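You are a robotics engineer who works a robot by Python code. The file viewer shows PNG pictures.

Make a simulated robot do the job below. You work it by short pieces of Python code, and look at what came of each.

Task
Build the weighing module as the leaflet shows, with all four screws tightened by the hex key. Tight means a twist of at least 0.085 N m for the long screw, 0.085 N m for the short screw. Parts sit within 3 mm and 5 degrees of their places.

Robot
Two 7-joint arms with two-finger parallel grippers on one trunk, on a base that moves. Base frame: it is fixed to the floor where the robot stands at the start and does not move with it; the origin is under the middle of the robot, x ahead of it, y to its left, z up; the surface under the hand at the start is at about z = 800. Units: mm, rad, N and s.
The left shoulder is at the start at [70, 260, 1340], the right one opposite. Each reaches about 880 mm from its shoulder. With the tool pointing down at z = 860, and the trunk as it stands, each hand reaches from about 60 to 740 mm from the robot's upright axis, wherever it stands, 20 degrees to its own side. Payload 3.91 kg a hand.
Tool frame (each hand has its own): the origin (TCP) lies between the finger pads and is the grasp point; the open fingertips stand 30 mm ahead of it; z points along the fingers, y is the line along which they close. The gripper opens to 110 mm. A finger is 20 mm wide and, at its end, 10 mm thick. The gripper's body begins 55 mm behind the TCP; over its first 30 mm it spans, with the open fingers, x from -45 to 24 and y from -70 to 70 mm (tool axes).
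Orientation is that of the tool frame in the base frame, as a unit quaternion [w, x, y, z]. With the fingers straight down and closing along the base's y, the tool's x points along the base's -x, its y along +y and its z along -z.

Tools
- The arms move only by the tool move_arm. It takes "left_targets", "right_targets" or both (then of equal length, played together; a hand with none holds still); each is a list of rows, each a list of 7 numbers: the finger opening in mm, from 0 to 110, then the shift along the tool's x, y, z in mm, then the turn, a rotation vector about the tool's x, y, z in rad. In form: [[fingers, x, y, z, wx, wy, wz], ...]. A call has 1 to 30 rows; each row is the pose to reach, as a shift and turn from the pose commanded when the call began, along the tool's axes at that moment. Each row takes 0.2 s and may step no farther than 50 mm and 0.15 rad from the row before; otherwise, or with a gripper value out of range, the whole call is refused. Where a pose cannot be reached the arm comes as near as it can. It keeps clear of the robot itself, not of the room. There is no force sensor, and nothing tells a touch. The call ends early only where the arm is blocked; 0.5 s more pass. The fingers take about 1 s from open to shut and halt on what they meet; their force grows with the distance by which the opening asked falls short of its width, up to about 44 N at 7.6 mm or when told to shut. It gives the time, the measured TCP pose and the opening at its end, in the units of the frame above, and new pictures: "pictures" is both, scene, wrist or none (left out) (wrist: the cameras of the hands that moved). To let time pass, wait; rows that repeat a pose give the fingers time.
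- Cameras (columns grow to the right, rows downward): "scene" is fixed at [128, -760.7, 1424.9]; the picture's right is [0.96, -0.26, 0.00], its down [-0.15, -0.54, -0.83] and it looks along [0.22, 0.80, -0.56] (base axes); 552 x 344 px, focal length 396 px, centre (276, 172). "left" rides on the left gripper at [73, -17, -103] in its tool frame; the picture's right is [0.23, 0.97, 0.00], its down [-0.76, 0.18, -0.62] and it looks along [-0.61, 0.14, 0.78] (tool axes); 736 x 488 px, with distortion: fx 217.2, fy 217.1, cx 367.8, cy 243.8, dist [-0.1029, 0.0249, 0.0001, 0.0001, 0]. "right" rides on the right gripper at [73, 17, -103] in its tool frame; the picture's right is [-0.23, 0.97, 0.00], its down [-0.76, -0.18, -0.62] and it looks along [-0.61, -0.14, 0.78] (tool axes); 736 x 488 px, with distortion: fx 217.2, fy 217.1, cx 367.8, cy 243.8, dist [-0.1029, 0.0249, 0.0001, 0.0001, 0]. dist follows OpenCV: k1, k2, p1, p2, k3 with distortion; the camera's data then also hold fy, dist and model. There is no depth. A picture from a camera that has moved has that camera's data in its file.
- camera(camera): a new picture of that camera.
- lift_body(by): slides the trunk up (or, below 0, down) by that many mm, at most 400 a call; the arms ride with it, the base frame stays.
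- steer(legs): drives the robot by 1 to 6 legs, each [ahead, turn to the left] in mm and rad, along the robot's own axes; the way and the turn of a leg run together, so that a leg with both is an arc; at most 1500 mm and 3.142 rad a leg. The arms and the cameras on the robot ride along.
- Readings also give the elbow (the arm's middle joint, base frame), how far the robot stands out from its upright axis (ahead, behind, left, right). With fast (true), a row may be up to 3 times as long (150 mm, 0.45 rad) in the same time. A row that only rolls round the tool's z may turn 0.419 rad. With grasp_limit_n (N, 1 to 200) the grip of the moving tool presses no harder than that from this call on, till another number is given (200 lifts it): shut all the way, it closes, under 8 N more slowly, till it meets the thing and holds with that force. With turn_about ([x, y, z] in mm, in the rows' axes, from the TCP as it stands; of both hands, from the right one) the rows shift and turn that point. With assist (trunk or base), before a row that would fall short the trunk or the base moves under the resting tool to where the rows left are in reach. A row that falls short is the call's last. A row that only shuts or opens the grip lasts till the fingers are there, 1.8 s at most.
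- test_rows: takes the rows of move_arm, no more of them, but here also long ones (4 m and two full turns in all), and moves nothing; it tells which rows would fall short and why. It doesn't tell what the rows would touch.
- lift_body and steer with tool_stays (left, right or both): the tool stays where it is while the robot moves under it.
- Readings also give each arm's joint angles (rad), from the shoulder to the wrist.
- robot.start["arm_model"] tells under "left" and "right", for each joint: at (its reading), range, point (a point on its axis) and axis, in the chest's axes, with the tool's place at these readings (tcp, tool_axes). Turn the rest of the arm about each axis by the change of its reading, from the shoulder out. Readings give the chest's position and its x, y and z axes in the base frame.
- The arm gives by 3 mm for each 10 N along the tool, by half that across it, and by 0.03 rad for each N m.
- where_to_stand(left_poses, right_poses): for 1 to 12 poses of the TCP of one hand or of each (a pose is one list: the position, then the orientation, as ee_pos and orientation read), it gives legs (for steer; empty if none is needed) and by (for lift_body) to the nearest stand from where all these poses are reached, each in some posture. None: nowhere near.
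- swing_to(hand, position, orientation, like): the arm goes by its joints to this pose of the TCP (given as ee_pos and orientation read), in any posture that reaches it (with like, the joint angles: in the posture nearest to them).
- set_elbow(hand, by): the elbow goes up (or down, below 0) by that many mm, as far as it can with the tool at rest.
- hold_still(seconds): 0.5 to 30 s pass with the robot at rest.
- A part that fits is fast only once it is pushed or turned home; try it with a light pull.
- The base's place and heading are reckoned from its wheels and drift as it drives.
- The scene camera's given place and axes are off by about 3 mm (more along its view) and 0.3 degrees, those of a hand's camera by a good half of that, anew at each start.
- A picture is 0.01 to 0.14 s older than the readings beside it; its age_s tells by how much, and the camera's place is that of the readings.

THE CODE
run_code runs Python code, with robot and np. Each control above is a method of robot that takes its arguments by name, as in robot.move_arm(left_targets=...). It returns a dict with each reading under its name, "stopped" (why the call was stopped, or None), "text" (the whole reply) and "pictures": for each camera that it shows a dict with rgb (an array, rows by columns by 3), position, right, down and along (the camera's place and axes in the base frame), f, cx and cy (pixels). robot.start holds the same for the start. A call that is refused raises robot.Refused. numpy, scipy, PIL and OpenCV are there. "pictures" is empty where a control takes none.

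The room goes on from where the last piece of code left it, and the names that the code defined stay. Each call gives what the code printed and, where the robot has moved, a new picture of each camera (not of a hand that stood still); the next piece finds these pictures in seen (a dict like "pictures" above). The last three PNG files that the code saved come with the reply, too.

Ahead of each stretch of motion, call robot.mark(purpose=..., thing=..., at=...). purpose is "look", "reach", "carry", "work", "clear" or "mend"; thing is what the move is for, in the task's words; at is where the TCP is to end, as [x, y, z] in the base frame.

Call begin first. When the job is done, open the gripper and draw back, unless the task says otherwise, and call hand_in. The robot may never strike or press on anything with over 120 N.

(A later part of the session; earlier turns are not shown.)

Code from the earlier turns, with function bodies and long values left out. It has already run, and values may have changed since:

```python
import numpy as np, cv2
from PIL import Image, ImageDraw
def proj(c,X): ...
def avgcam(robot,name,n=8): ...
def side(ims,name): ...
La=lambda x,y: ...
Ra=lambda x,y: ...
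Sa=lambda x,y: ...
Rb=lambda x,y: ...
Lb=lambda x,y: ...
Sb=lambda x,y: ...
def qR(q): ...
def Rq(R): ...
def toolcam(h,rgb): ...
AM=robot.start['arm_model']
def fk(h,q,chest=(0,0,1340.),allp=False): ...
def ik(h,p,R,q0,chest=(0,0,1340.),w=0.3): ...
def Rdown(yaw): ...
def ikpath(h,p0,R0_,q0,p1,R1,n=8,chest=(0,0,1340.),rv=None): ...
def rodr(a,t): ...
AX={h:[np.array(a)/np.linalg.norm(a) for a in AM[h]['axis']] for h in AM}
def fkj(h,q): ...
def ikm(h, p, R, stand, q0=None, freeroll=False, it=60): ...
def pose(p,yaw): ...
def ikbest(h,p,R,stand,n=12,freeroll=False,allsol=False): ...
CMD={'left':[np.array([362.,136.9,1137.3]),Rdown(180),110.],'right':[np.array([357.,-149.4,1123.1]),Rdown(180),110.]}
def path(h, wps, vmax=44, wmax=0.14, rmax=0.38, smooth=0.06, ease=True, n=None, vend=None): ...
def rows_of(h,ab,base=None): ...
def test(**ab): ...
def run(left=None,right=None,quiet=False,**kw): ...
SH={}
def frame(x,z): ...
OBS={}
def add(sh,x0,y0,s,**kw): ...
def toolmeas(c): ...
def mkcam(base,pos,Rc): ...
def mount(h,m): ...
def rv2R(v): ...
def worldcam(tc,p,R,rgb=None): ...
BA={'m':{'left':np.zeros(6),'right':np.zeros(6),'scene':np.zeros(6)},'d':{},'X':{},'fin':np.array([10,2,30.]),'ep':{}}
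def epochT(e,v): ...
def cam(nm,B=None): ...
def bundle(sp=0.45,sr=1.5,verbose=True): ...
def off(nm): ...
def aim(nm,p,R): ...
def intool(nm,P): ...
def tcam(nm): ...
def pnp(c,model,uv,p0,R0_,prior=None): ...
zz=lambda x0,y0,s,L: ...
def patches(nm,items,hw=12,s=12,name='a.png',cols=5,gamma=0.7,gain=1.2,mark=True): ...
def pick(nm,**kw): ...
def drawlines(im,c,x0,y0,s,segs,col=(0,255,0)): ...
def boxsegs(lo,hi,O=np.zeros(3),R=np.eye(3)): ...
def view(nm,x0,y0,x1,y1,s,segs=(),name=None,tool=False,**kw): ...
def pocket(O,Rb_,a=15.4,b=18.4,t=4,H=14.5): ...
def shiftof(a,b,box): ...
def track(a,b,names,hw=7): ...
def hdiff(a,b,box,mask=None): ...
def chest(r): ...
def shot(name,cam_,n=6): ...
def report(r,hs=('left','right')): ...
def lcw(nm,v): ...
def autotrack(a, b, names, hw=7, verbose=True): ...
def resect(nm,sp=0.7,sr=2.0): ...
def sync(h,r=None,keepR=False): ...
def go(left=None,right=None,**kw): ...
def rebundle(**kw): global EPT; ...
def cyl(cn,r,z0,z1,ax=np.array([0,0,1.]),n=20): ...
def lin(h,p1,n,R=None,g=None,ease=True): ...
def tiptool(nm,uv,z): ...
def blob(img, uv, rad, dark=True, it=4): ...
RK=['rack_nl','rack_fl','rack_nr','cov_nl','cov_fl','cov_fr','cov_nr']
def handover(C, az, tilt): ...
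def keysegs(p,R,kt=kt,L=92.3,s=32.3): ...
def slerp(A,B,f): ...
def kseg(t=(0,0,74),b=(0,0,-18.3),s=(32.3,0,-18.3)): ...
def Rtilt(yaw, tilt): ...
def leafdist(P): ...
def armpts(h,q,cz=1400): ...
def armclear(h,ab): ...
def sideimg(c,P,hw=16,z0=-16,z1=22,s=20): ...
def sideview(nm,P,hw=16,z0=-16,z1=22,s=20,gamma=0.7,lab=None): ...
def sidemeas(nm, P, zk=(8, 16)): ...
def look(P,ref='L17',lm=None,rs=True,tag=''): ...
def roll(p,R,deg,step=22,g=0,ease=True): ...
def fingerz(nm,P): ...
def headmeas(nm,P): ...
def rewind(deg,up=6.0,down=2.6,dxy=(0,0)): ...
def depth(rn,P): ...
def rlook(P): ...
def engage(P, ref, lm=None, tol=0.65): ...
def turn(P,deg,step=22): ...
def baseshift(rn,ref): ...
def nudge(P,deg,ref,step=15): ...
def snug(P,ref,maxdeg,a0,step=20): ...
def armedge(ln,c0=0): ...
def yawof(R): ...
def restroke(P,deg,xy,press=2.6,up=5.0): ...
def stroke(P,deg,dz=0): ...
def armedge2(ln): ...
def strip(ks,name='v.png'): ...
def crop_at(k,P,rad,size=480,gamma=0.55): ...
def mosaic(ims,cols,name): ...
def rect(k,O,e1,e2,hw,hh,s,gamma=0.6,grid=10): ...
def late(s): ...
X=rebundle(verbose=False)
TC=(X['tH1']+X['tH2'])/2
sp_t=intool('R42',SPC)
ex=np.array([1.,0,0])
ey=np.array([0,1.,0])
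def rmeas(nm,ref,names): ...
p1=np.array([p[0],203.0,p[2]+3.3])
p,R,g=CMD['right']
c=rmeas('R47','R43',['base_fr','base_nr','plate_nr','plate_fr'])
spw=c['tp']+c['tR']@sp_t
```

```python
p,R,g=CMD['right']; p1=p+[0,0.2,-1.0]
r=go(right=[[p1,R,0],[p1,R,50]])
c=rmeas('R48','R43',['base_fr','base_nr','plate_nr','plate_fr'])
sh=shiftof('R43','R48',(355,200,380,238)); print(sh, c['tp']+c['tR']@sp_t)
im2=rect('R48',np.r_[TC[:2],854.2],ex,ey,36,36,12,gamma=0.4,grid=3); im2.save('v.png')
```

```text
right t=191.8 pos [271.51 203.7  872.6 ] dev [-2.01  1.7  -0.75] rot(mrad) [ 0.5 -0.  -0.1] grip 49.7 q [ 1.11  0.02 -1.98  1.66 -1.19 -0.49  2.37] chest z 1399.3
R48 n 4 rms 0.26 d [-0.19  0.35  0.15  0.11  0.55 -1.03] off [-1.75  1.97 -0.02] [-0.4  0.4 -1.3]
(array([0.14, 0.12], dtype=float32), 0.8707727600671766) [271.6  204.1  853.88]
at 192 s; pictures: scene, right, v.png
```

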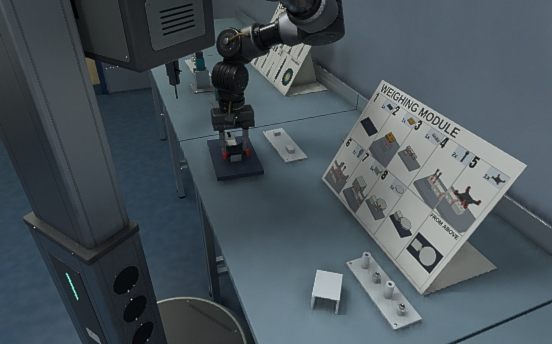

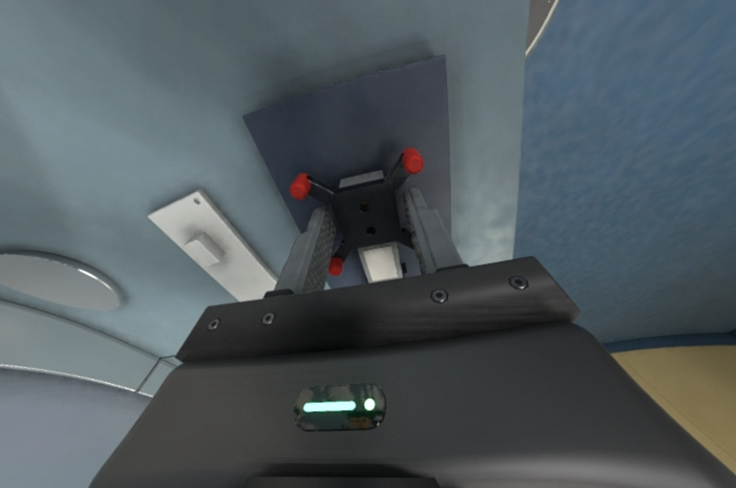

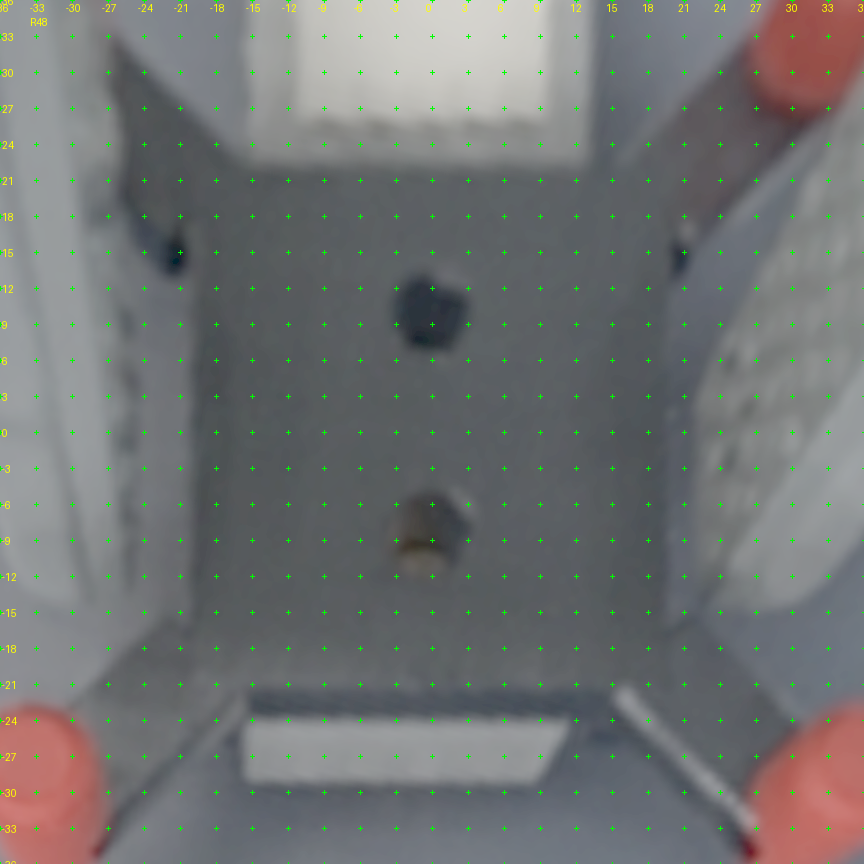

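```python
for i in range(8,37):
    k='R%d'%i; s=SH[k]; print(k,s['cmd'][0].round(1),round(yawof(s['cmd'][1]),1),s['g'],np.round(cam(k)['tp']-s['cmd'][0],1),np.round(s['q'],2))
print(RK)
mosaic([crop_at(k,X[n],20,size=400) for n in ('S1','S2') for k in ['R10','R11','R20','R21']],4,'v.png')
Image.fromarray(SH['R20']['rgb']).save('r.png')
```

```text
R8 [270.8 261.  859.4] 91.0 44.3 [0.4 2.6 1.8] [ 1.38 -0.16 -2.15  1.61 -1.02 -0.21 -0.66]
R9 [ 457.6 -259.   894.2] 90.3 30.2 [-82.5 232.9  48. ] [ 1.62  0.47 -2.56  2.51 -0.82 -0.67 -0.7 ]
R10 [ 457.6 -259.   894.2] 90.3 26.3 [-0.9  0.9 -1. ] [ 1.21  1.63 -2.18  2.23 -0.7  -0.52 -2.07]
R11 [ 456.6 -259.5  873.9] 90.2 19.6 [-1.5  0.3 -1.3] [ 1.16  1.58 -2.23  2.18 -0.58 -0.52 -2.12]
R12 [ 456.6 -259.5  873.9] 90.2 8.9 [-1.1  0.5 -1.6] [ 1.16  1.58 -2.23  2.18 -0.58 -0.52 -2.12]
R13 [270.7 308.7 926.2] 90.2 8.9 [ 1.2 -0.6 -1.8] [ 1.41 -0.17 -1.93  1.55 -1.24 -0.15 -0.7 ]
R14 [270.5 310.4 910.3] 90.2 8.9 [ 0.3 -1.8  0.2] [ 1.38 -0.18 -1.95  1.51 -1.22 -0.16 -0.73]
R15 [272.6 310.8 908. ] 90.2 8.9 [-1.5 -0.8 -0.6] [ 1.38 -0.18 -1.95  1.5  -1.21 -0.16 -0.74]
R16 [273.6 309.9 904. ] 90.2 8.9 [-0.   0.7 -0.5] [ 1.38 -0.18 -1.96  1.49 -1.21 -0.16 -0.75]
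R17 [273.  309.2 886. ] 90.2 8.9 [ 0.4 -0.4 -1.4] [ 1.34 -0.18 -1.98  1.45 -1.18 -0.18 -0.78]
R18 [272.7 309.4 879.2] 90.2 8.9 [ 0.2 -1.   1.4] [ 1.33 -0.19 -1.99  1.44 -1.17 -0.18 -0.78]
R19 [272.7 309.4 881.4] 90.2 22.1 [ 0.7 -0.6  0.3] [ 1.34 -0.18 -1.99  1.44 -1.17 -0.18 -0.78]
R20 [ 465.  -338.6  887. ] 90.2 22.1 [-1.7  1.4 -0.3] [ 1.09  1.79 -2.18  2.09 -0.53 -0.36 -2.36]
R21 [ 466.1 -339.3  873.4] 90.2 19.7 [-3.3  0.4  1. ] [ 1.07  1.74 -2.22  2.05 -0.45 -0.35 -2.37]
R22 [ 467.1 -339.3  873. ] 90.2 8.7 [-2.1 -0.3  0.5] [ 1.07  1.74 -2.22  2.05 -0.45 -0.35 -2.37]
R23 [272.8 292.  915.7] 90.2 8.7 [-1.2 -0.9  1.3] [ 1.41 -0.15 -1.95  1.61 -1.22 -0.17 -0.67]
R24 [273.7 291.8 908.5] 90.2 8.7 [-0.6  0.1  0.8] [ 1.39 -0.15 -1.96  1.59 -1.21 -0.18 -0.69]
R25 [273.7 291.7 902.5] 90.2 8.7 [-1.   1.2 -0.8] [ 1.38 -0.15 -1.97  1.57 -1.2  -0.18 -0.7 ]
R26 [273.8 291.  881.5] 90.2 8.7 [-0.8  2.1 -0.7] [ 1.34 -0.16 -2.    1.52 -1.17 -0.21 -0.74]
R27 [273.8 291.  881.5] 90.2 21.7 [-0.8  2.3 -0.9] [ 1.34 -0.16 -2.    1.52 -1.17 -0.21 -0.74]
R28 [273.8 291.  941.5] 90.2 21.7 [-2.2  1.9 -1.2] [ 1.35 -0.16 -2.02  1.52 -1.15 -0.2  -0.74]
R29 [ 266.2 -121.2  842.1] 65.6 21.7 [-1.1  1.4 -0.5] [ 0.7   0.75 -2.16  2.2  -0.67 -1.16 -0.93]
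R30 [ 266.2 -121.2  830.3] 65.6 15.7 [-1.8  1.4  0.6] [ 0.68  0.76 -2.16  2.15 -0.57 -1.14 -1.04]
R31 [ 266.2 -121.2  829.8] 65.6 4.6 [-2.3  2.   0.4] [ 0.68  0.76 -2.17  2.16 -0.56 -1.14 -1.05]
R32 [ 269.2 -115.2  849.8] 65.6 4.7 [ 0.   1.6 -0.6] [ 0.72  0.74 -2.14  2.22 -0.77 -1.15 -0.84]
R33 [371.7 151.7 977.1] -55.0 4.7 [-3.6  2.  -1.5] [ 0.91  0.86 -1.61  2.05 -0.51 -0.21  0.88]
R34 [371.7 151.7 977.1] -55.0 4.7 [-3.7  2.  -1.5] [ 0.92  0.86 -1.61  2.05 -0.51 -0.21  0.89]
R35 [381.9 137.2 994.8] -55.0 24.7 [-3.2  0.3 -1.1] [ 0.96  0.93 -1.63  2.11 -0.52 -0.19  0.91]
R36 [427.8 322.1 864. ] -82.0 59.6 [-1.7  1.4 -1. ] [ 0.85  0.39 -1.58  1.37 -0.35 -0.35  1.07]
['rack_nl', 'rack_fl', 'rack_nr', 'cov_nl', 'cov_fl', 'cov_fr', 'cov_nr']
at 192 s; pictures: v.png, r.png
```

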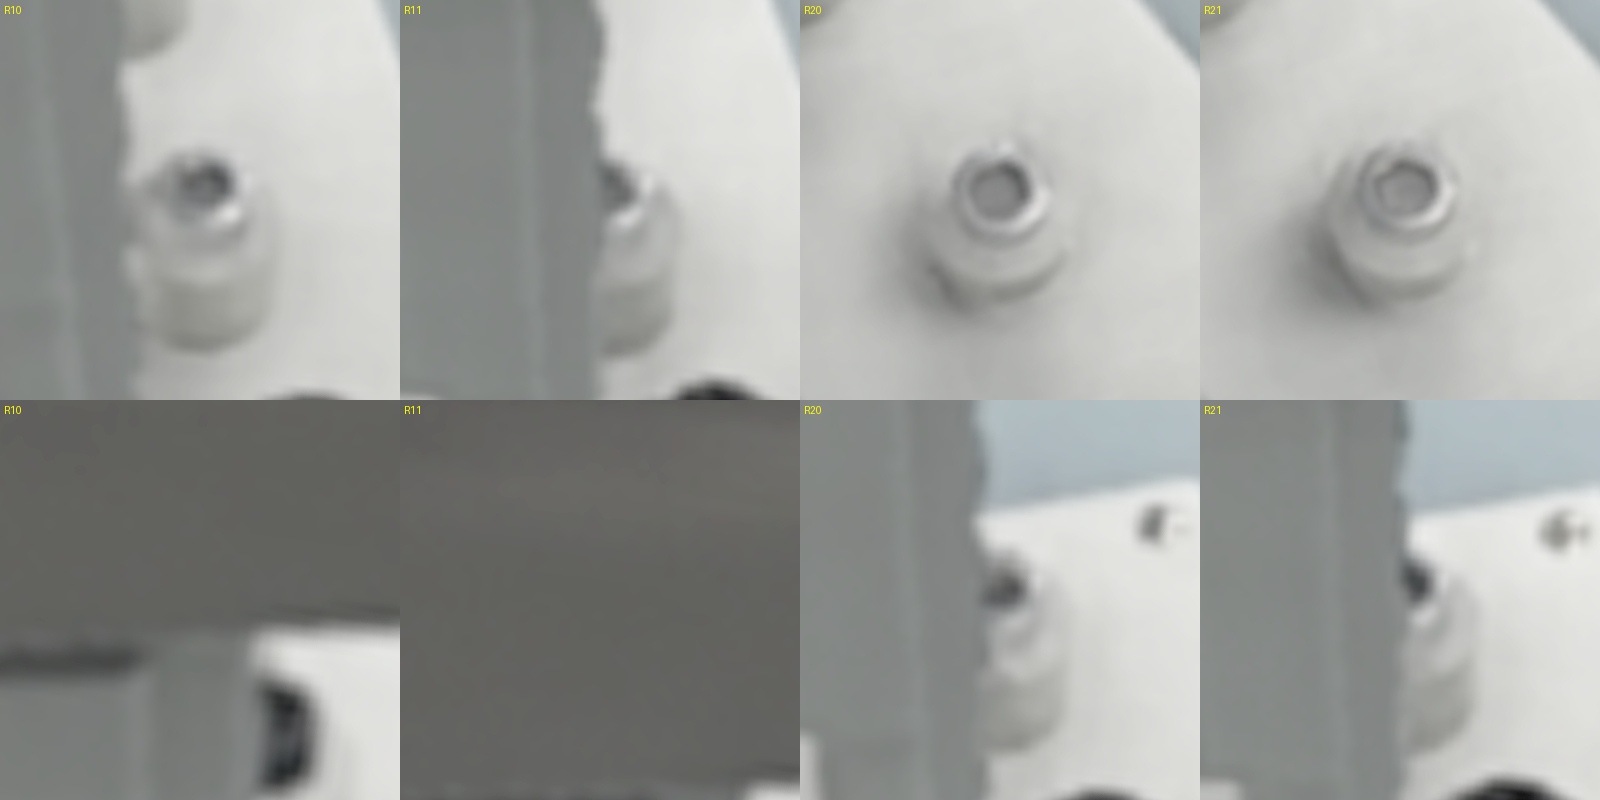

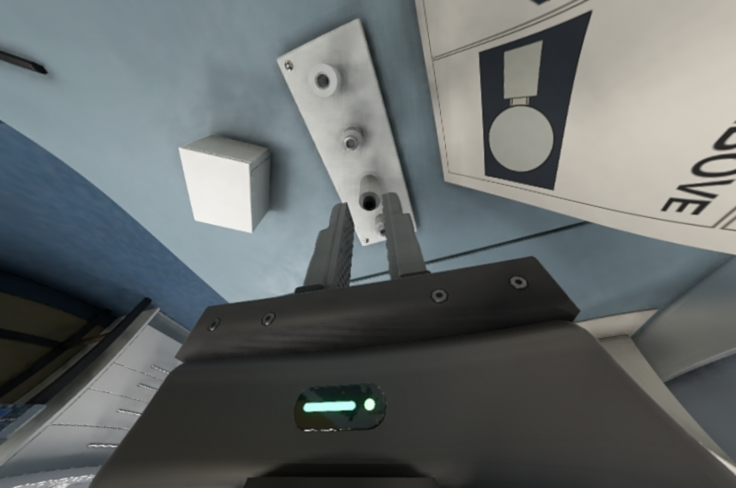

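```python
def ov(k,P,segs,hw=16,s=14,gamma=1.3):
    u=proj(cam(k),P); x0,y0=int(u[0])-hw,int(u[1])-hw
    return view(k,x0,y0,x0+2*hw,y0+2*hw,s,segs=segs,gamma=gamma)
S1=X['S1'].copy(); S2=X['S2'].copy(); print(S1,S2,X['L1'],X['L2'])
def ssegs(P,zt=828.6): return cyl(np.r_[P[:2],0],4.8,zt-6,zt)+cyl(np.r_[P[:2],0],7.2,807.2,zt-6)
print([k for k in SH if any(s==k for s,_ in OBS) and (k,'S1') in OBS],[k for k in SH if (k,'S2') in OBS])
ims=[ov(k,S1,[]) for k in ['R10','R20','R21']]+[ov(k,S1,ssegs(S1)) for k in ['R10','R20','R21']]
mosaic(ims,3,'v.png')
mosaic([crop_at(k,(S1+S2)/2,90,size=540,gamma=1) for k in ['S0','R29','R9']],3,'r.png')
```

```text
[ 460.26 -297.86  826.82] [ 468.44 -376.97  826.97] [ 455.64 -258.56  845.49] [ 464.31 -337.95  845.45]
['L0', 'S0', 'R10', 'R20'] ['L0', 'S0']
at 192 s; pictures: v.png, r.png
```

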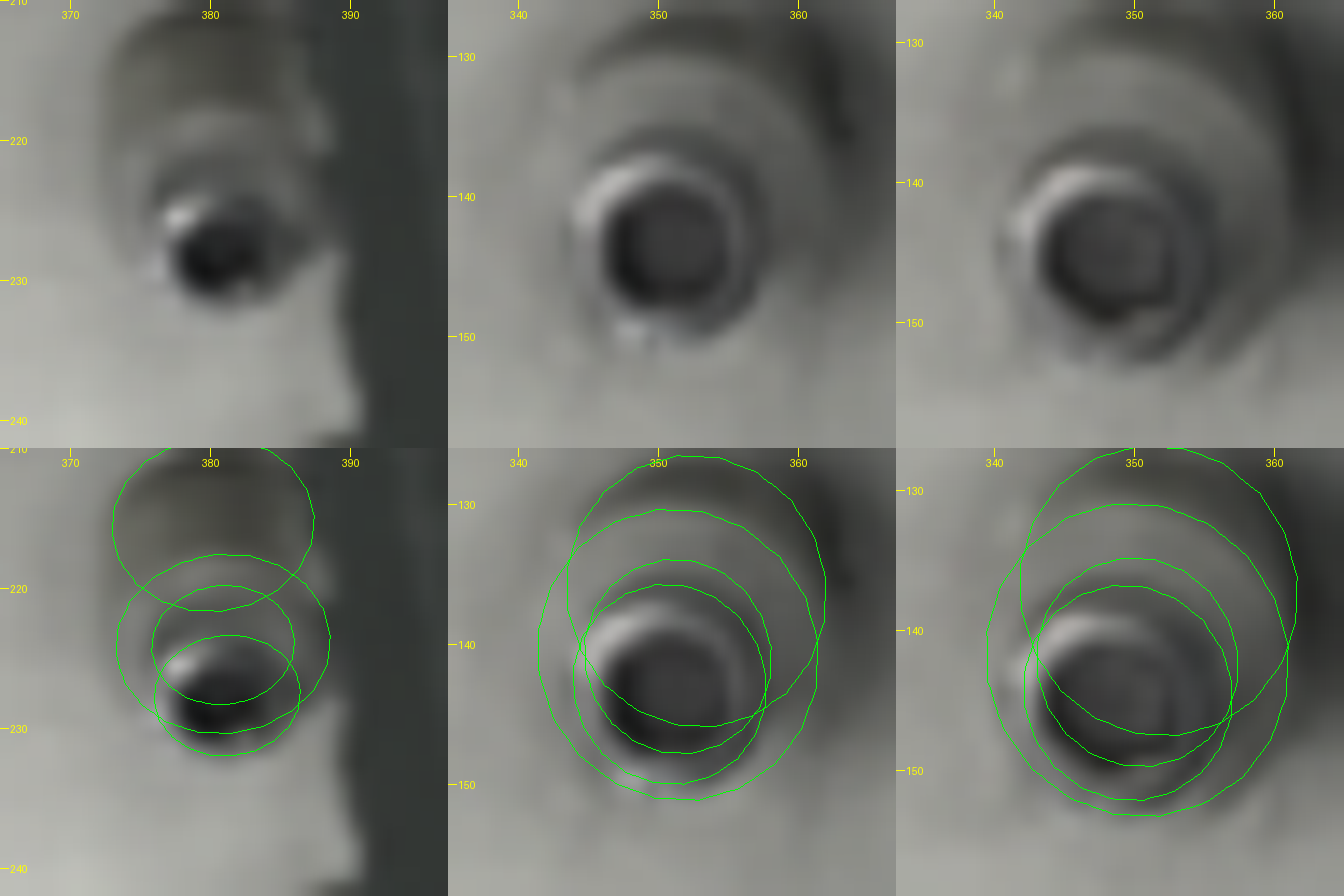

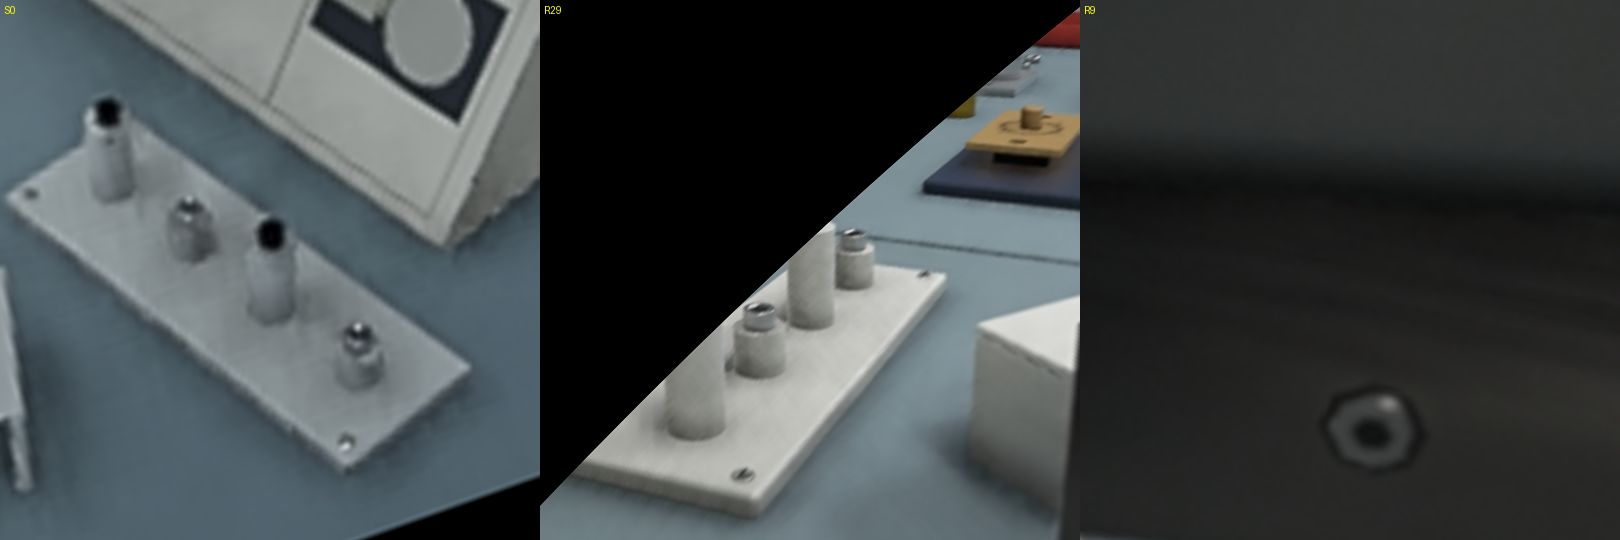

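```python
ims=[sideview(k,P_,hw=14,z0=-28,z1=22,s=14,gamma=1.2) for k in ['R29','R30'] for P_ in (S1,S2)]
mosaic(ims,4,'v.png'); print(cam('R29')['position'],cam('R30')['position'])
ims=[rect(k,np.r_[S1[:2],828.6],ex,ey,9,9,26,gamma=1.2,grid=3) for k in ['R10','R20','R21']]+[rect(k,np.r_[S2[:2],828.6],ex,ey,9,9,26,gamma=1.2,grid=3) for k in ['R20','R21','R29']]
mosaic(ims,3,'r.png')
```

```text
[310.39 -60.9  941.66] [309.84 -61.05 930.94]
at 192 s; pictures: v.png, r.png
```

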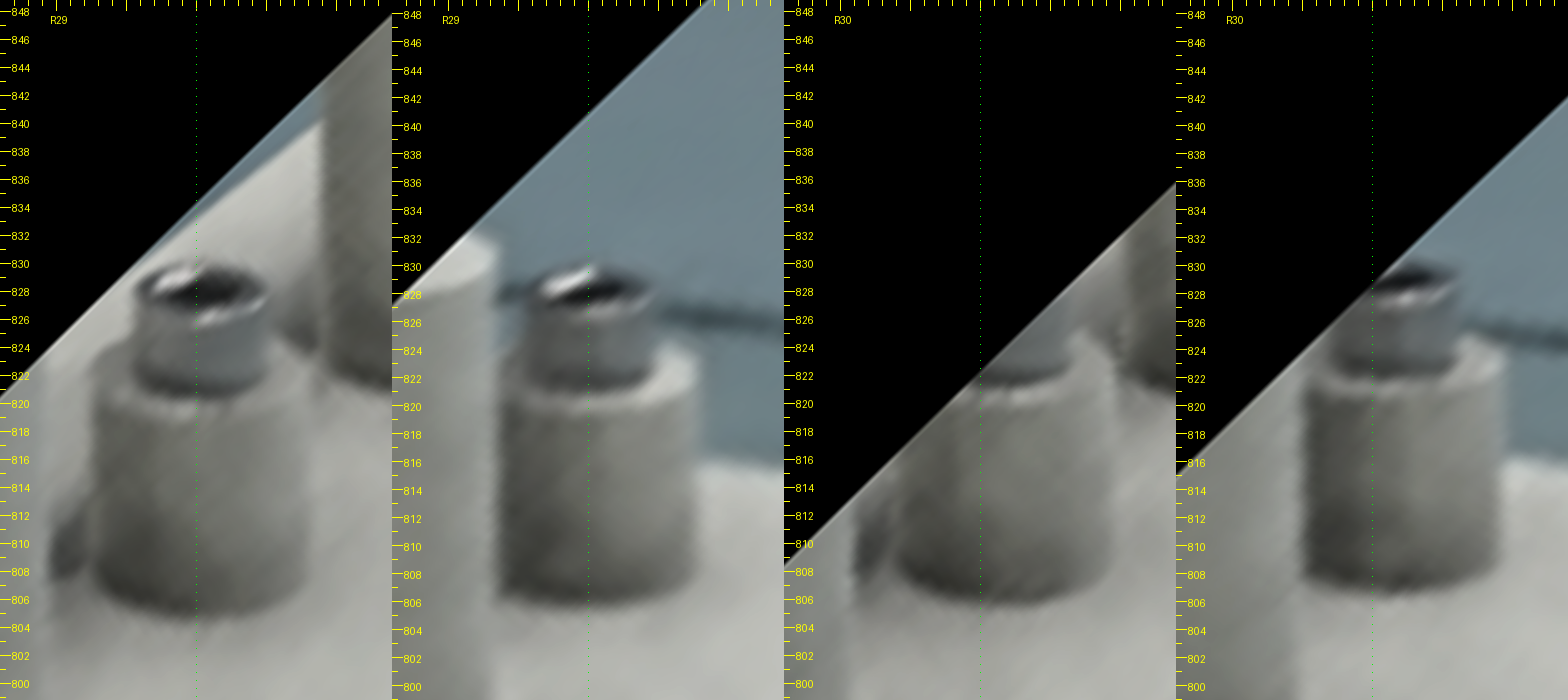

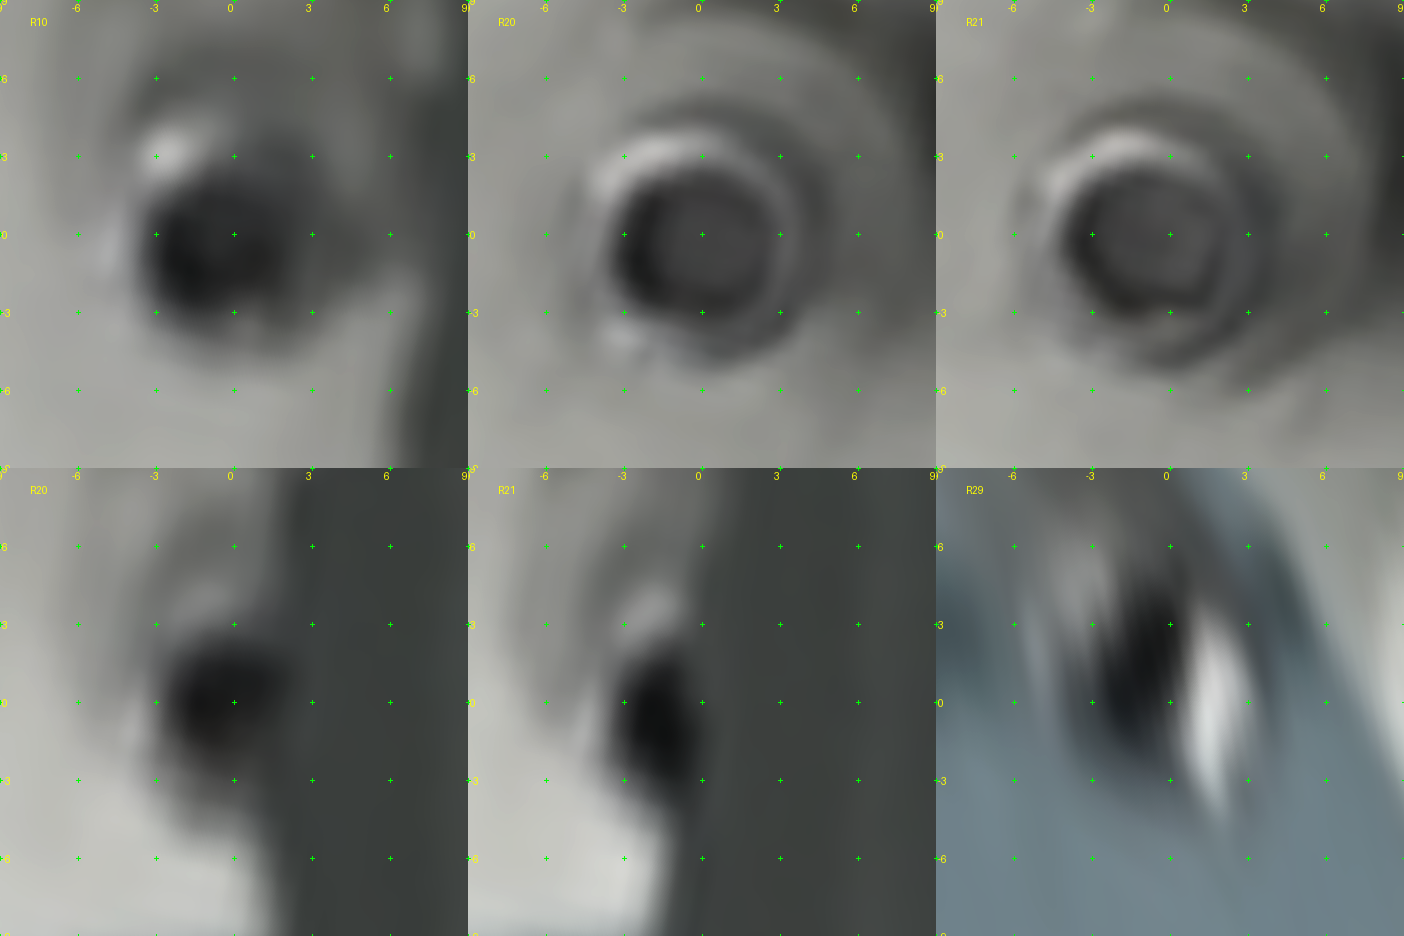

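```python
S1=np.array([460.0,-298.2,828.4]); S2=np.array([468.2,-377.2,828.4])
p,R,g=CMD['right']
robot.mark(purpose="clear",thing="spider",at=(p+[0,0,36]).round(1).tolist())
r=go(right=[[p+[0,0,8],R,50],[p+[0,0,24],R,50],[p+[0,0,36],R,50]],quiet=True)
c=rmeas('R49','R43',['base_fr','base_nr','plate_nr','plate_fr'])
Rg=Rdown(270); PS=np.r_[S1[:2],853.0]; offR=np.array([-1.8,0.8,-0.3])
ab=path('right',[((330,175,922),Rg,44),((400,110,922),Rg,36),((445,-60,922),Rg,28),(PS+[0,25,62]-offR,Rg,24),(PS+[0,0,40]-offR,Rg,22),(PS+[0,0,17]-offR,Rg,22)],vmax=44,rmax=0.14,smooth=0.04)
print(len(ab),test(right=ab)['text'][:300],armclear('right',ab)); print(np.round([a[0] for a in ab],0))
rect('R49',np.r_[TC[:2],854.0],ex,ey,36,36,12,gamma=0.4,grid=3).save('v.png')
```

```text
R49 n 4 rms 0.25 d [-0.38  0.49  0.7  -0.04  0.61 -0.59] off [-2.73  2.5  -0.34] [ 1.3 -0.  -2. ]
Traceback (most recent call last):
  File "code132", line 8, in <module>
    print(len(ab),test(right=ab)['text'][:300],armclear('right',ab)); print(np.round([a[0] for a in ab],0))
                                               ~~~~~~~~^^^^^^^^^^^^
  File "code76", line 13, in armclear
    q,e,mg,el=ikm(h,p,R,(0,0,HD,1400),q0=q,it=12); P=armpts(h,q)
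              ~~~^^^^^^^^^^^^^^^^^^^^^^^^^^^^^^^^
  File "code9", line 20, in ikm
    pt,Rt,J,P=fkj(h,q); e=np.r_[p-pt,200*Rot.from_matrix(R@Rt.T).as_rotvec()]
              ~~~^^^^^
  File "code9", line 8, in fkj
    a=AX[h][i]; p=PT[h][i]; P.append(R@p+t); A.append(R@a)
                  ~~^^^
IndexError: only integers, slices (`:`), ellipsis (`...`), numpy.newaxis (`None`) and integer or boolean arrays are valid indices
at 193 s; pictures: scene, right
```

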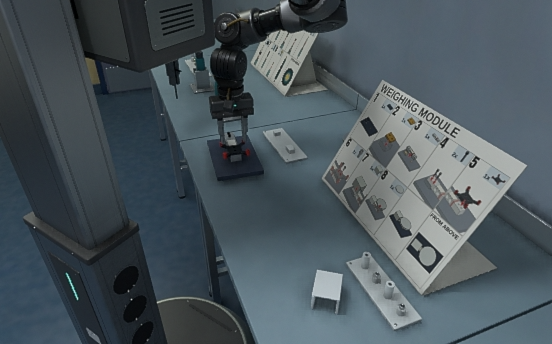

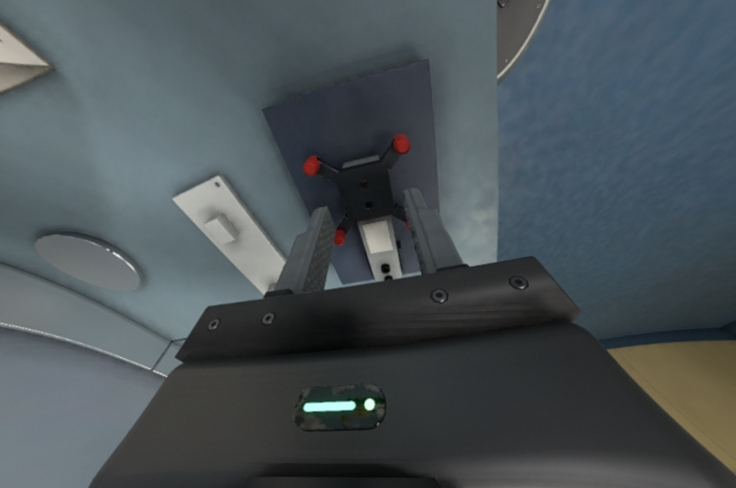

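```python
print(AM['right'].keys(), AX['right'][:2])
PT={h:np.array(AM[h]['point'],float) for h in AM if h in ('left','right')}
print(len(ab),test(right=ab)['text'][:300],armclear('right',ab)); print(np.round([a[0] for a in ab],0))
rect('R49',np.r_[TC[:2],854.0],ex,ey,36,36,12,gamma=0.4,grid=3).save('v.png')
```

```text
dict_keys(['at', 'range', 'point', 'axis', 'slides', 'tcp', 'tool_axes']) [array([ 0., -1.,  0.]), array([ 0.35,  0.  , -0.94])]
16 every row is in reach (92, array([ 0.67,  1.49, -1.97,  1.95, -0.3 , -0.43,  0.88]), array([ 492., -413., 1346.]), array([ 487., -320., 1131.]))
[[ 292.  193.  913.]
 [ 328.  173.  920.]
 [ 360.  147.  922.]
 [ 389.  117.  922.]
 [ 407.   81.  922.]
 [ 418.   41.  922.]
 [ 429.    0.  922.]
 [ 439.  -40.  922.]
 [ 446.  -81.  921.]
 [ 450. -123.  920.]
 [ 453. -165.  919.]
 [ 457. -207.  917.]
 [ 460. -248.  915.]
 [ 462. -283.  901.]
 [ 462. -295.  881.]
 [ 462. -299.  870.]]
at 193 s; pictures: scene, v.png
```

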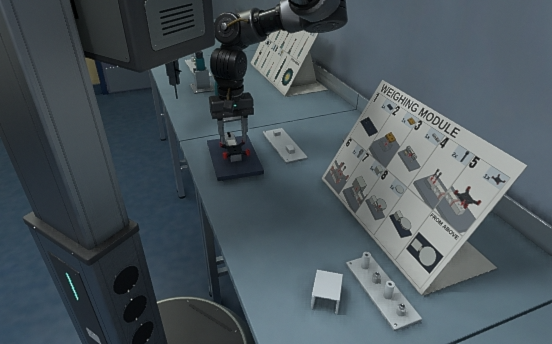

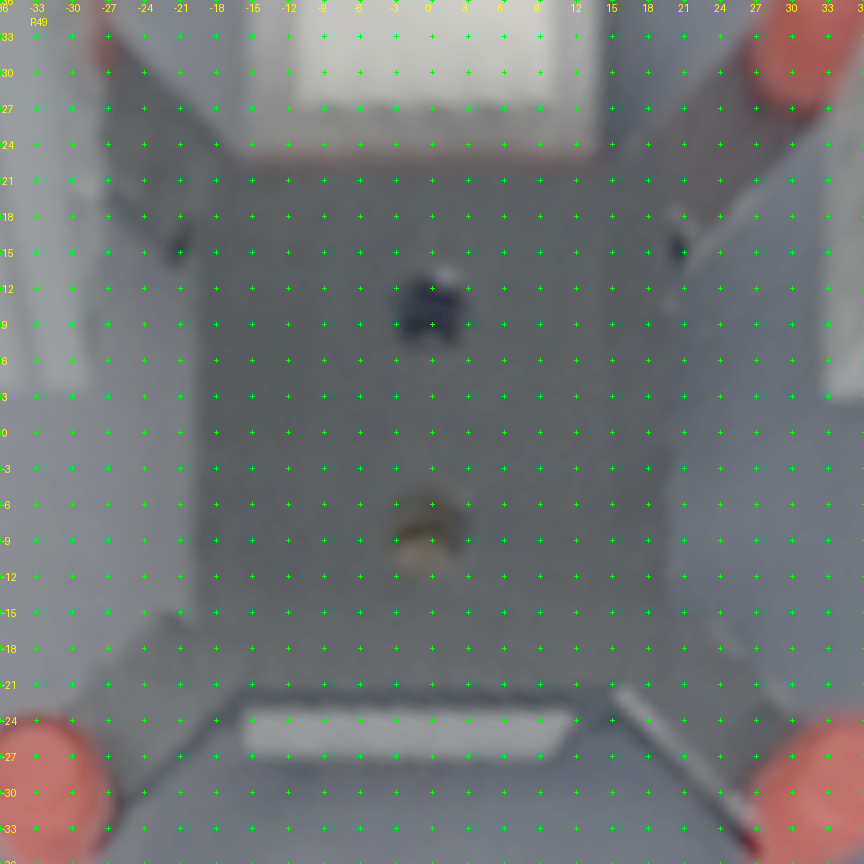

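```python
robot.mark(purpose="reach",thing="first short screw",at=PS.round(1).tolist())
r=go(right=ab)
shot('R50','right',4)
patches('R50',['rack_nl','rack_fl','rack_nr','rack_fr','cov_nl','cov_fl','cov_fr','cov_nr',('S1',proj(cam('R50'),S1)),('S2',proj(cam('R50'),S2))],hw=14,s=10,name='a.png')
```

```text
right t=196.5 pos [ 459.42 -299.39  869.8 ] dev [-2.38 -0.39 -0.5 ] rot(mrad) [-2.8  0.  -0.3] grip 22.0 q [ 0.86  1.47 -2.2   1.95 -0.27 -0.43  0.89] chest z 1400.9
at 197 s; pictures: scene, right, a.png
```

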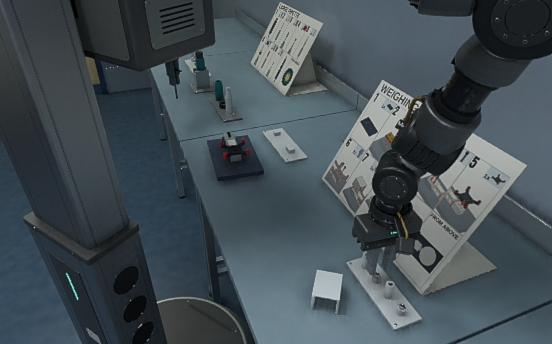

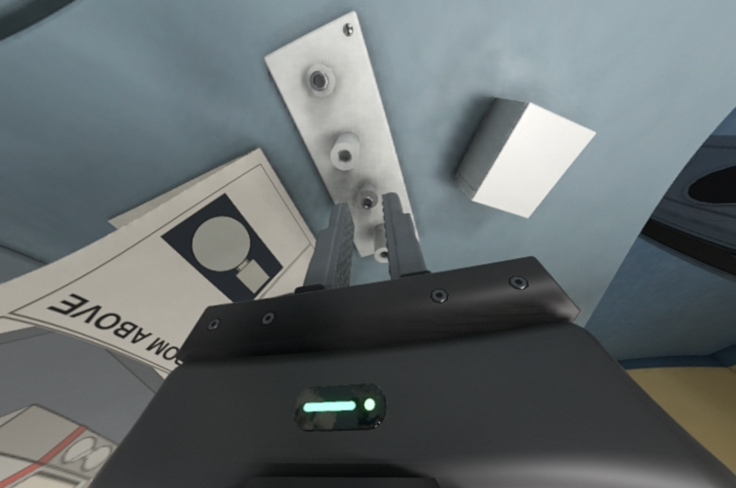

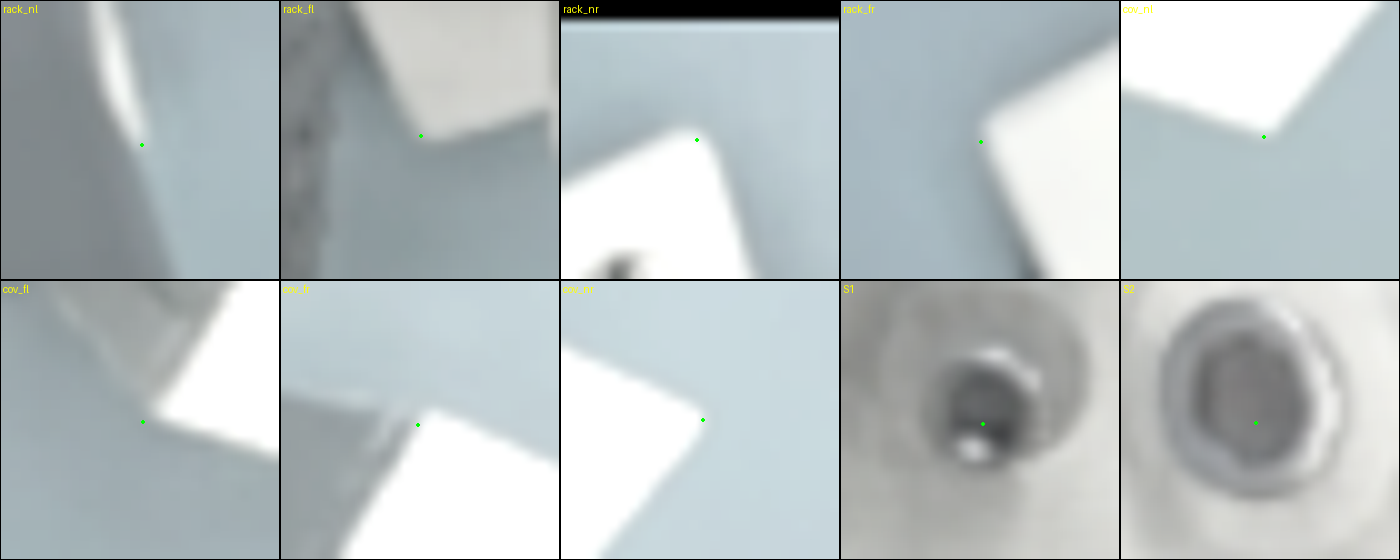

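```python
pick('R50',rack_fl=(428,146),rack_nr=(701,122),rack_fr=(979,121),cov_nl=(1268,137),cov_fl=(153,413),cov_fr=(426,406),cov_nr=(708,415),S1=(985,415),S2=(1250,400))
OBS[('R50','S1t')]=OBS.pop(('R50','S1')); OBS[('R50','S2t')]=OBS.pop(('R50','S2'))
for k,d in (('R10',(-0.25,-0.35)),('R20',(-0.2,-0.3))): OBS[(k,'S1t')]=tuple(proj(cam(k),np.array([460.26+d[0],-297.86+d[1],828.6])))
OBS[('R20','S2t')]=tuple(proj(cam('R20'),np.array([468.44-0.2,-376.97-0.2,828.6])))
for nm_,P_,lat,zz_ in (('S1t',np.array([460.26,-297.86,0]),0.35,828.3),('S2t',np.array([468.44,-376.97,0]),0.45,828.4)):
    c=cam('R29'); d=P_-c['position']; d[2]=0; d/=np.linalg.norm(d); e=np.array([d[1],-d[0],0]); OBS[('R29',nm_)]=tuple(proj(c,P_+e*lat+[0,0,zz_]))
BA['X']['S1t']=S1.copy(); BA['X']['S2t']=S2.copy()
X=rebundle(verbose=False)
print(X['S1t'],X['S2t'],intool('R50',X['S1t']),off('R50'),BA['d']['R50'])
for k in RK+['rack_fr','S1t','S2t']:
    if ('R50',k) in OBS: print(k,X[k].round(1),(proj(cam('R50'),X[k])-OBS[('R50',k)]).round(1))
```

```text
[ 460.03 -298.33  828.12] [ 468.45 -377.89  827.94] [-1.07 -0.27 41.81] (array([-2.07, -0.35, -0.36]), array([-0.,  0., -0.])) [ 0.28  0.27 -0.22 -0.31  0.28  0.11]
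rack_fl [ 482.3 -230.7  806.7] [-0.5 -0.8]
rack_nr [ 441.9 -405.6  807.6] [-0.1  0. ]
cov_nl [ 346.1 -267.6  840.1] [ 0.2 -0.2]
cov_fl [ 389.7 -291.4  839.8] [-0.3  0.1]
cov_fr [ 360.  -345.6  840.2] [0.  0.2]
cov_nr [ 316.7 -321.7  840.3] [ 0.1 -0.1]
rack_fr [ 500.4 -399.2  807.4] [-0.   0.1]
S1t [ 460.  -298.3  828.1] [-0.   0.1]
S2t [ 468.4 -377.9  827.9] [ 0.2 -0. ]
at 197 s; pictures: none, as the robot has not moved
```

```python
S1=X['S1t'].copy(); S2=X['S2t'].copy()
p,R=aim('R50',np.r_[S1[:2],853.0],Rdown(270))
r=go(right=path('right',[(p,R,19)],n=3,rmax=0.14))
RK2=['rack_nr','rack_fr','cov_nl','cov_fl','cov_fr','cov_nr','S1t','S2t']
c=rmeas('R51','R50',RK2); print(intool('R51',S1),c['tp'])
```

```text
right t=197.4 pos [ 458.96 -299.16  852.7 ] dev [-3.14 -1.19 -0.66] rot(mrad) [ 1.6  0.2 -1. ] grip 19.2 q [ 0.82  1.43 -2.21  1.9  -0.2  -0.42  0.89] chest z 1401.2
R51 n 6 rms 0.18 d [ 1.06  0.3  -0.43 -0.57 -0.17  0.58] off [-1.86 -0.55 -0.73] [ 0.7 -1.5 -1.5]
[-0.08  0.26 24.5 ] [ 460.24 -298.53  852.63]
at 197 s; pictures: scene, right
```

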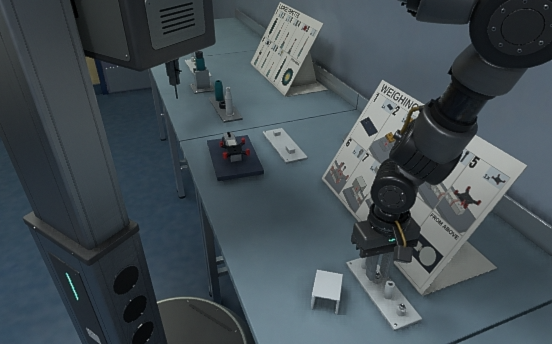

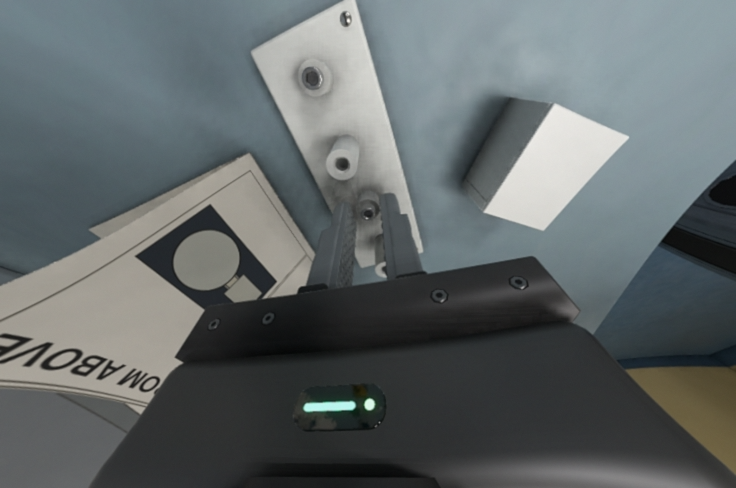

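```python
p,R,g=CMD['right']
r=go(right=[[p,R,0]],grasp_limit_n=25)
shot('R52','right',4)
assert 7.5<r['right_gripper_width']<10.5
Rg=Rdown(270); SH2=np.array([271.7,213.15,854.0]); SH1=np.array([271.6,195.1,854.0]); offB=np.array([-1.7,1.0,1.2])
robot.mark(purpose="carry",thing="first short screw",at=[271.7,213.1,888.5])
ph=np.r_[SH2[:2],905.0]-offB
ab=path('right',[(p+[0,0,30],R,0),(p+[0,8,62],Rg,0),((452,-200,926),Rg,0),((445,-60,926),Rg,0),((400,110,926),Rg,0),(ph+[25,-15,21],Rg,0),(ph+[0,0,12],Rg,0),(ph,Rg,0)],vmax=44,rmax=0.14,smooth=0.03)
ab=[[p+[0,0,5],R,0]]+ab
print(len(ab),armclear('right',ab)); print(np.round([a[0] for a in ab],0)[[0,1,2,3,4,-4,-3,-2,-1]])
r=go(right=ab)
c=rmeas('R53','R43',['base_fr','base_nr','plate_nr','plate_fr'])
view('R53',330,160,410,240,12,name='v.png',gamma=0.55)
```

```text
right t=198.4 pos [ 459.06 -299.06  852.7 ] dev [-3.04 -1.09 -0.66] rot(mrad) [ 1.6  0.2 -1. ] grip 9.0 q [ 0.82  1.43 -2.21  1.9  -0.2  -0.42  0.89] chest z 1401.2
18 (85, array([ 1.26, -0.04, -2.08,  1.74, -1.12, -0.39,  2.49]), array([ 463.,  116., 1270.]), array([ 291.,  235., 1166.]))
[[ 462. -298.  858.]
 [ 462. -297.  874.]
 [ 461. -284.  909.]
 [ 457. -249.  920.]
 [ 453. -208.  925.]
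 [ 328.  172.  925.]
 [ 296.  197.  922.]
 [ 279.  209.  911.]
 [ 273.  212.  904.]]
right t=202.5 pos [270.96 214.59 904.7 ] dev [-2.44  2.44  0.9 ] rot(mrad) [-2.8  0.  -1.5] grip 9.0 q [ 1.2  -0.02 -1.99  1.72 -1.22 -0.43  2.46] chest z 1399.8
R53 n 4 rms 0.15 d [-0.37 -0.46  0.43 -0.42 -0.06 -0.35] off [-2.93  2.31  1.45] [-3.8  0.  -2.8]
at 203 s; pictures: scene, right, v.png
```

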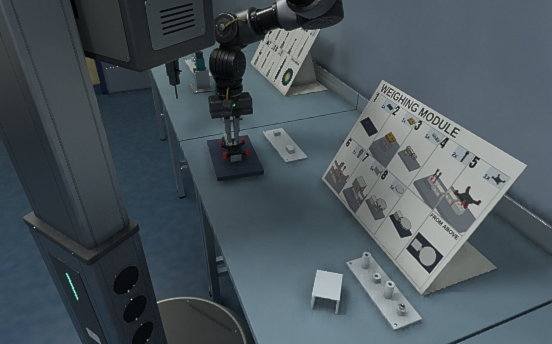

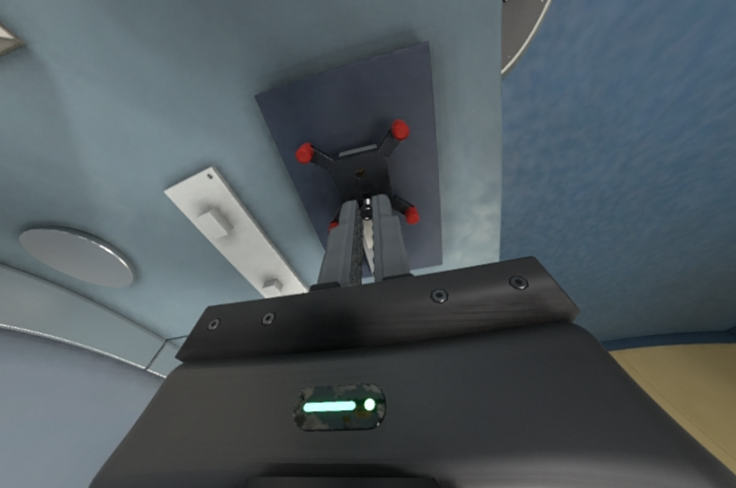

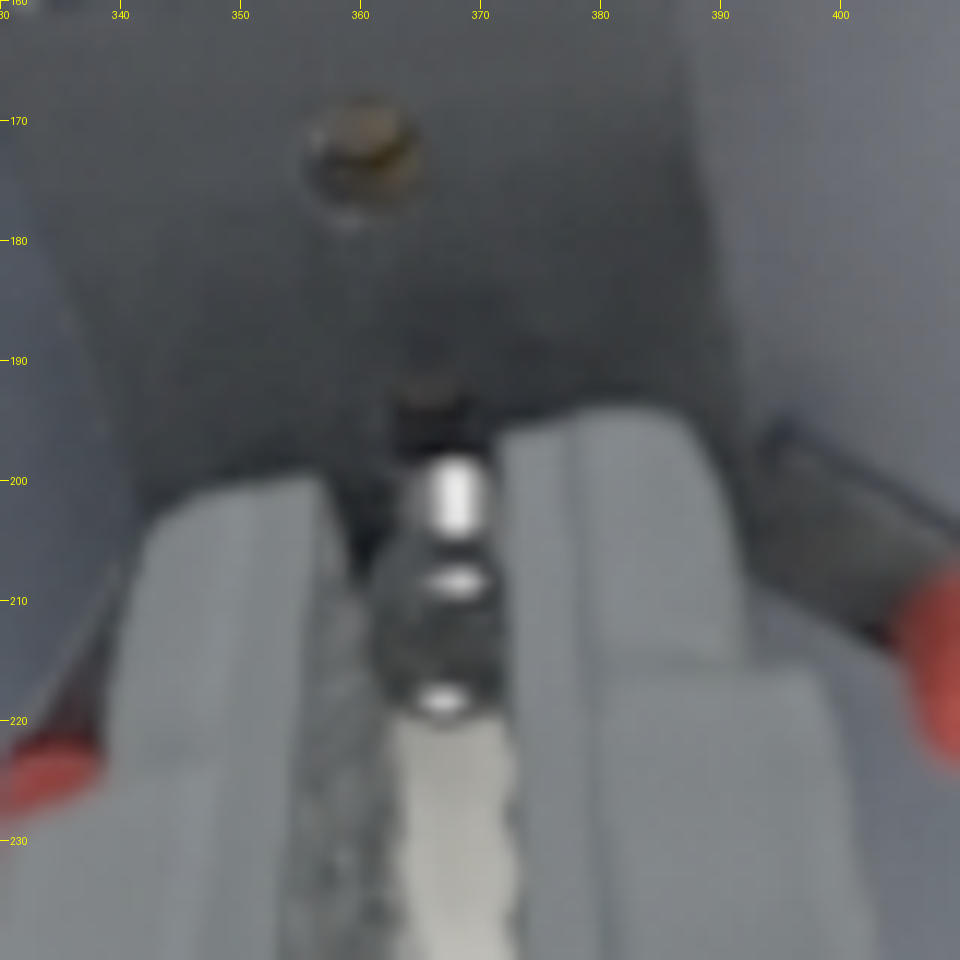

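```python
def screwview(nm,hole,st=(0,0.1,24.5),L=12,name='v.png'):
    c=cam(nm); O=c['tp']+c['tR']@np.array(st,float); ax=c['tR'][:,2]
    segs=cyl(O,4.8,0,6,ax)+cyl(O,3,6+L,6+L,ax)+cyl(hole,3.4,0,0)
    a=view(nm,350,180,385,225,16,gamma=0.5); b=view(nm,350,180,385,225,16,segs=segs,gamma=0.5); mosaic([a,b],2,name)
    tip=O+ax*(6+L); print('tip',tip.round(2),'tip-hole',(tip-hole).round(2)); return tip
tip=screwview('R53',SH2)
rect('R53',np.r_[TC[:2],854.0],ex,ey,24,24,16,gamma=0.4,grid=3).save('r.png')
```

```text
tip [270.36 214.3  862.75] tip-hole [-1.34  1.15  8.75]
at 203 s; pictures: v.png, r.png
```

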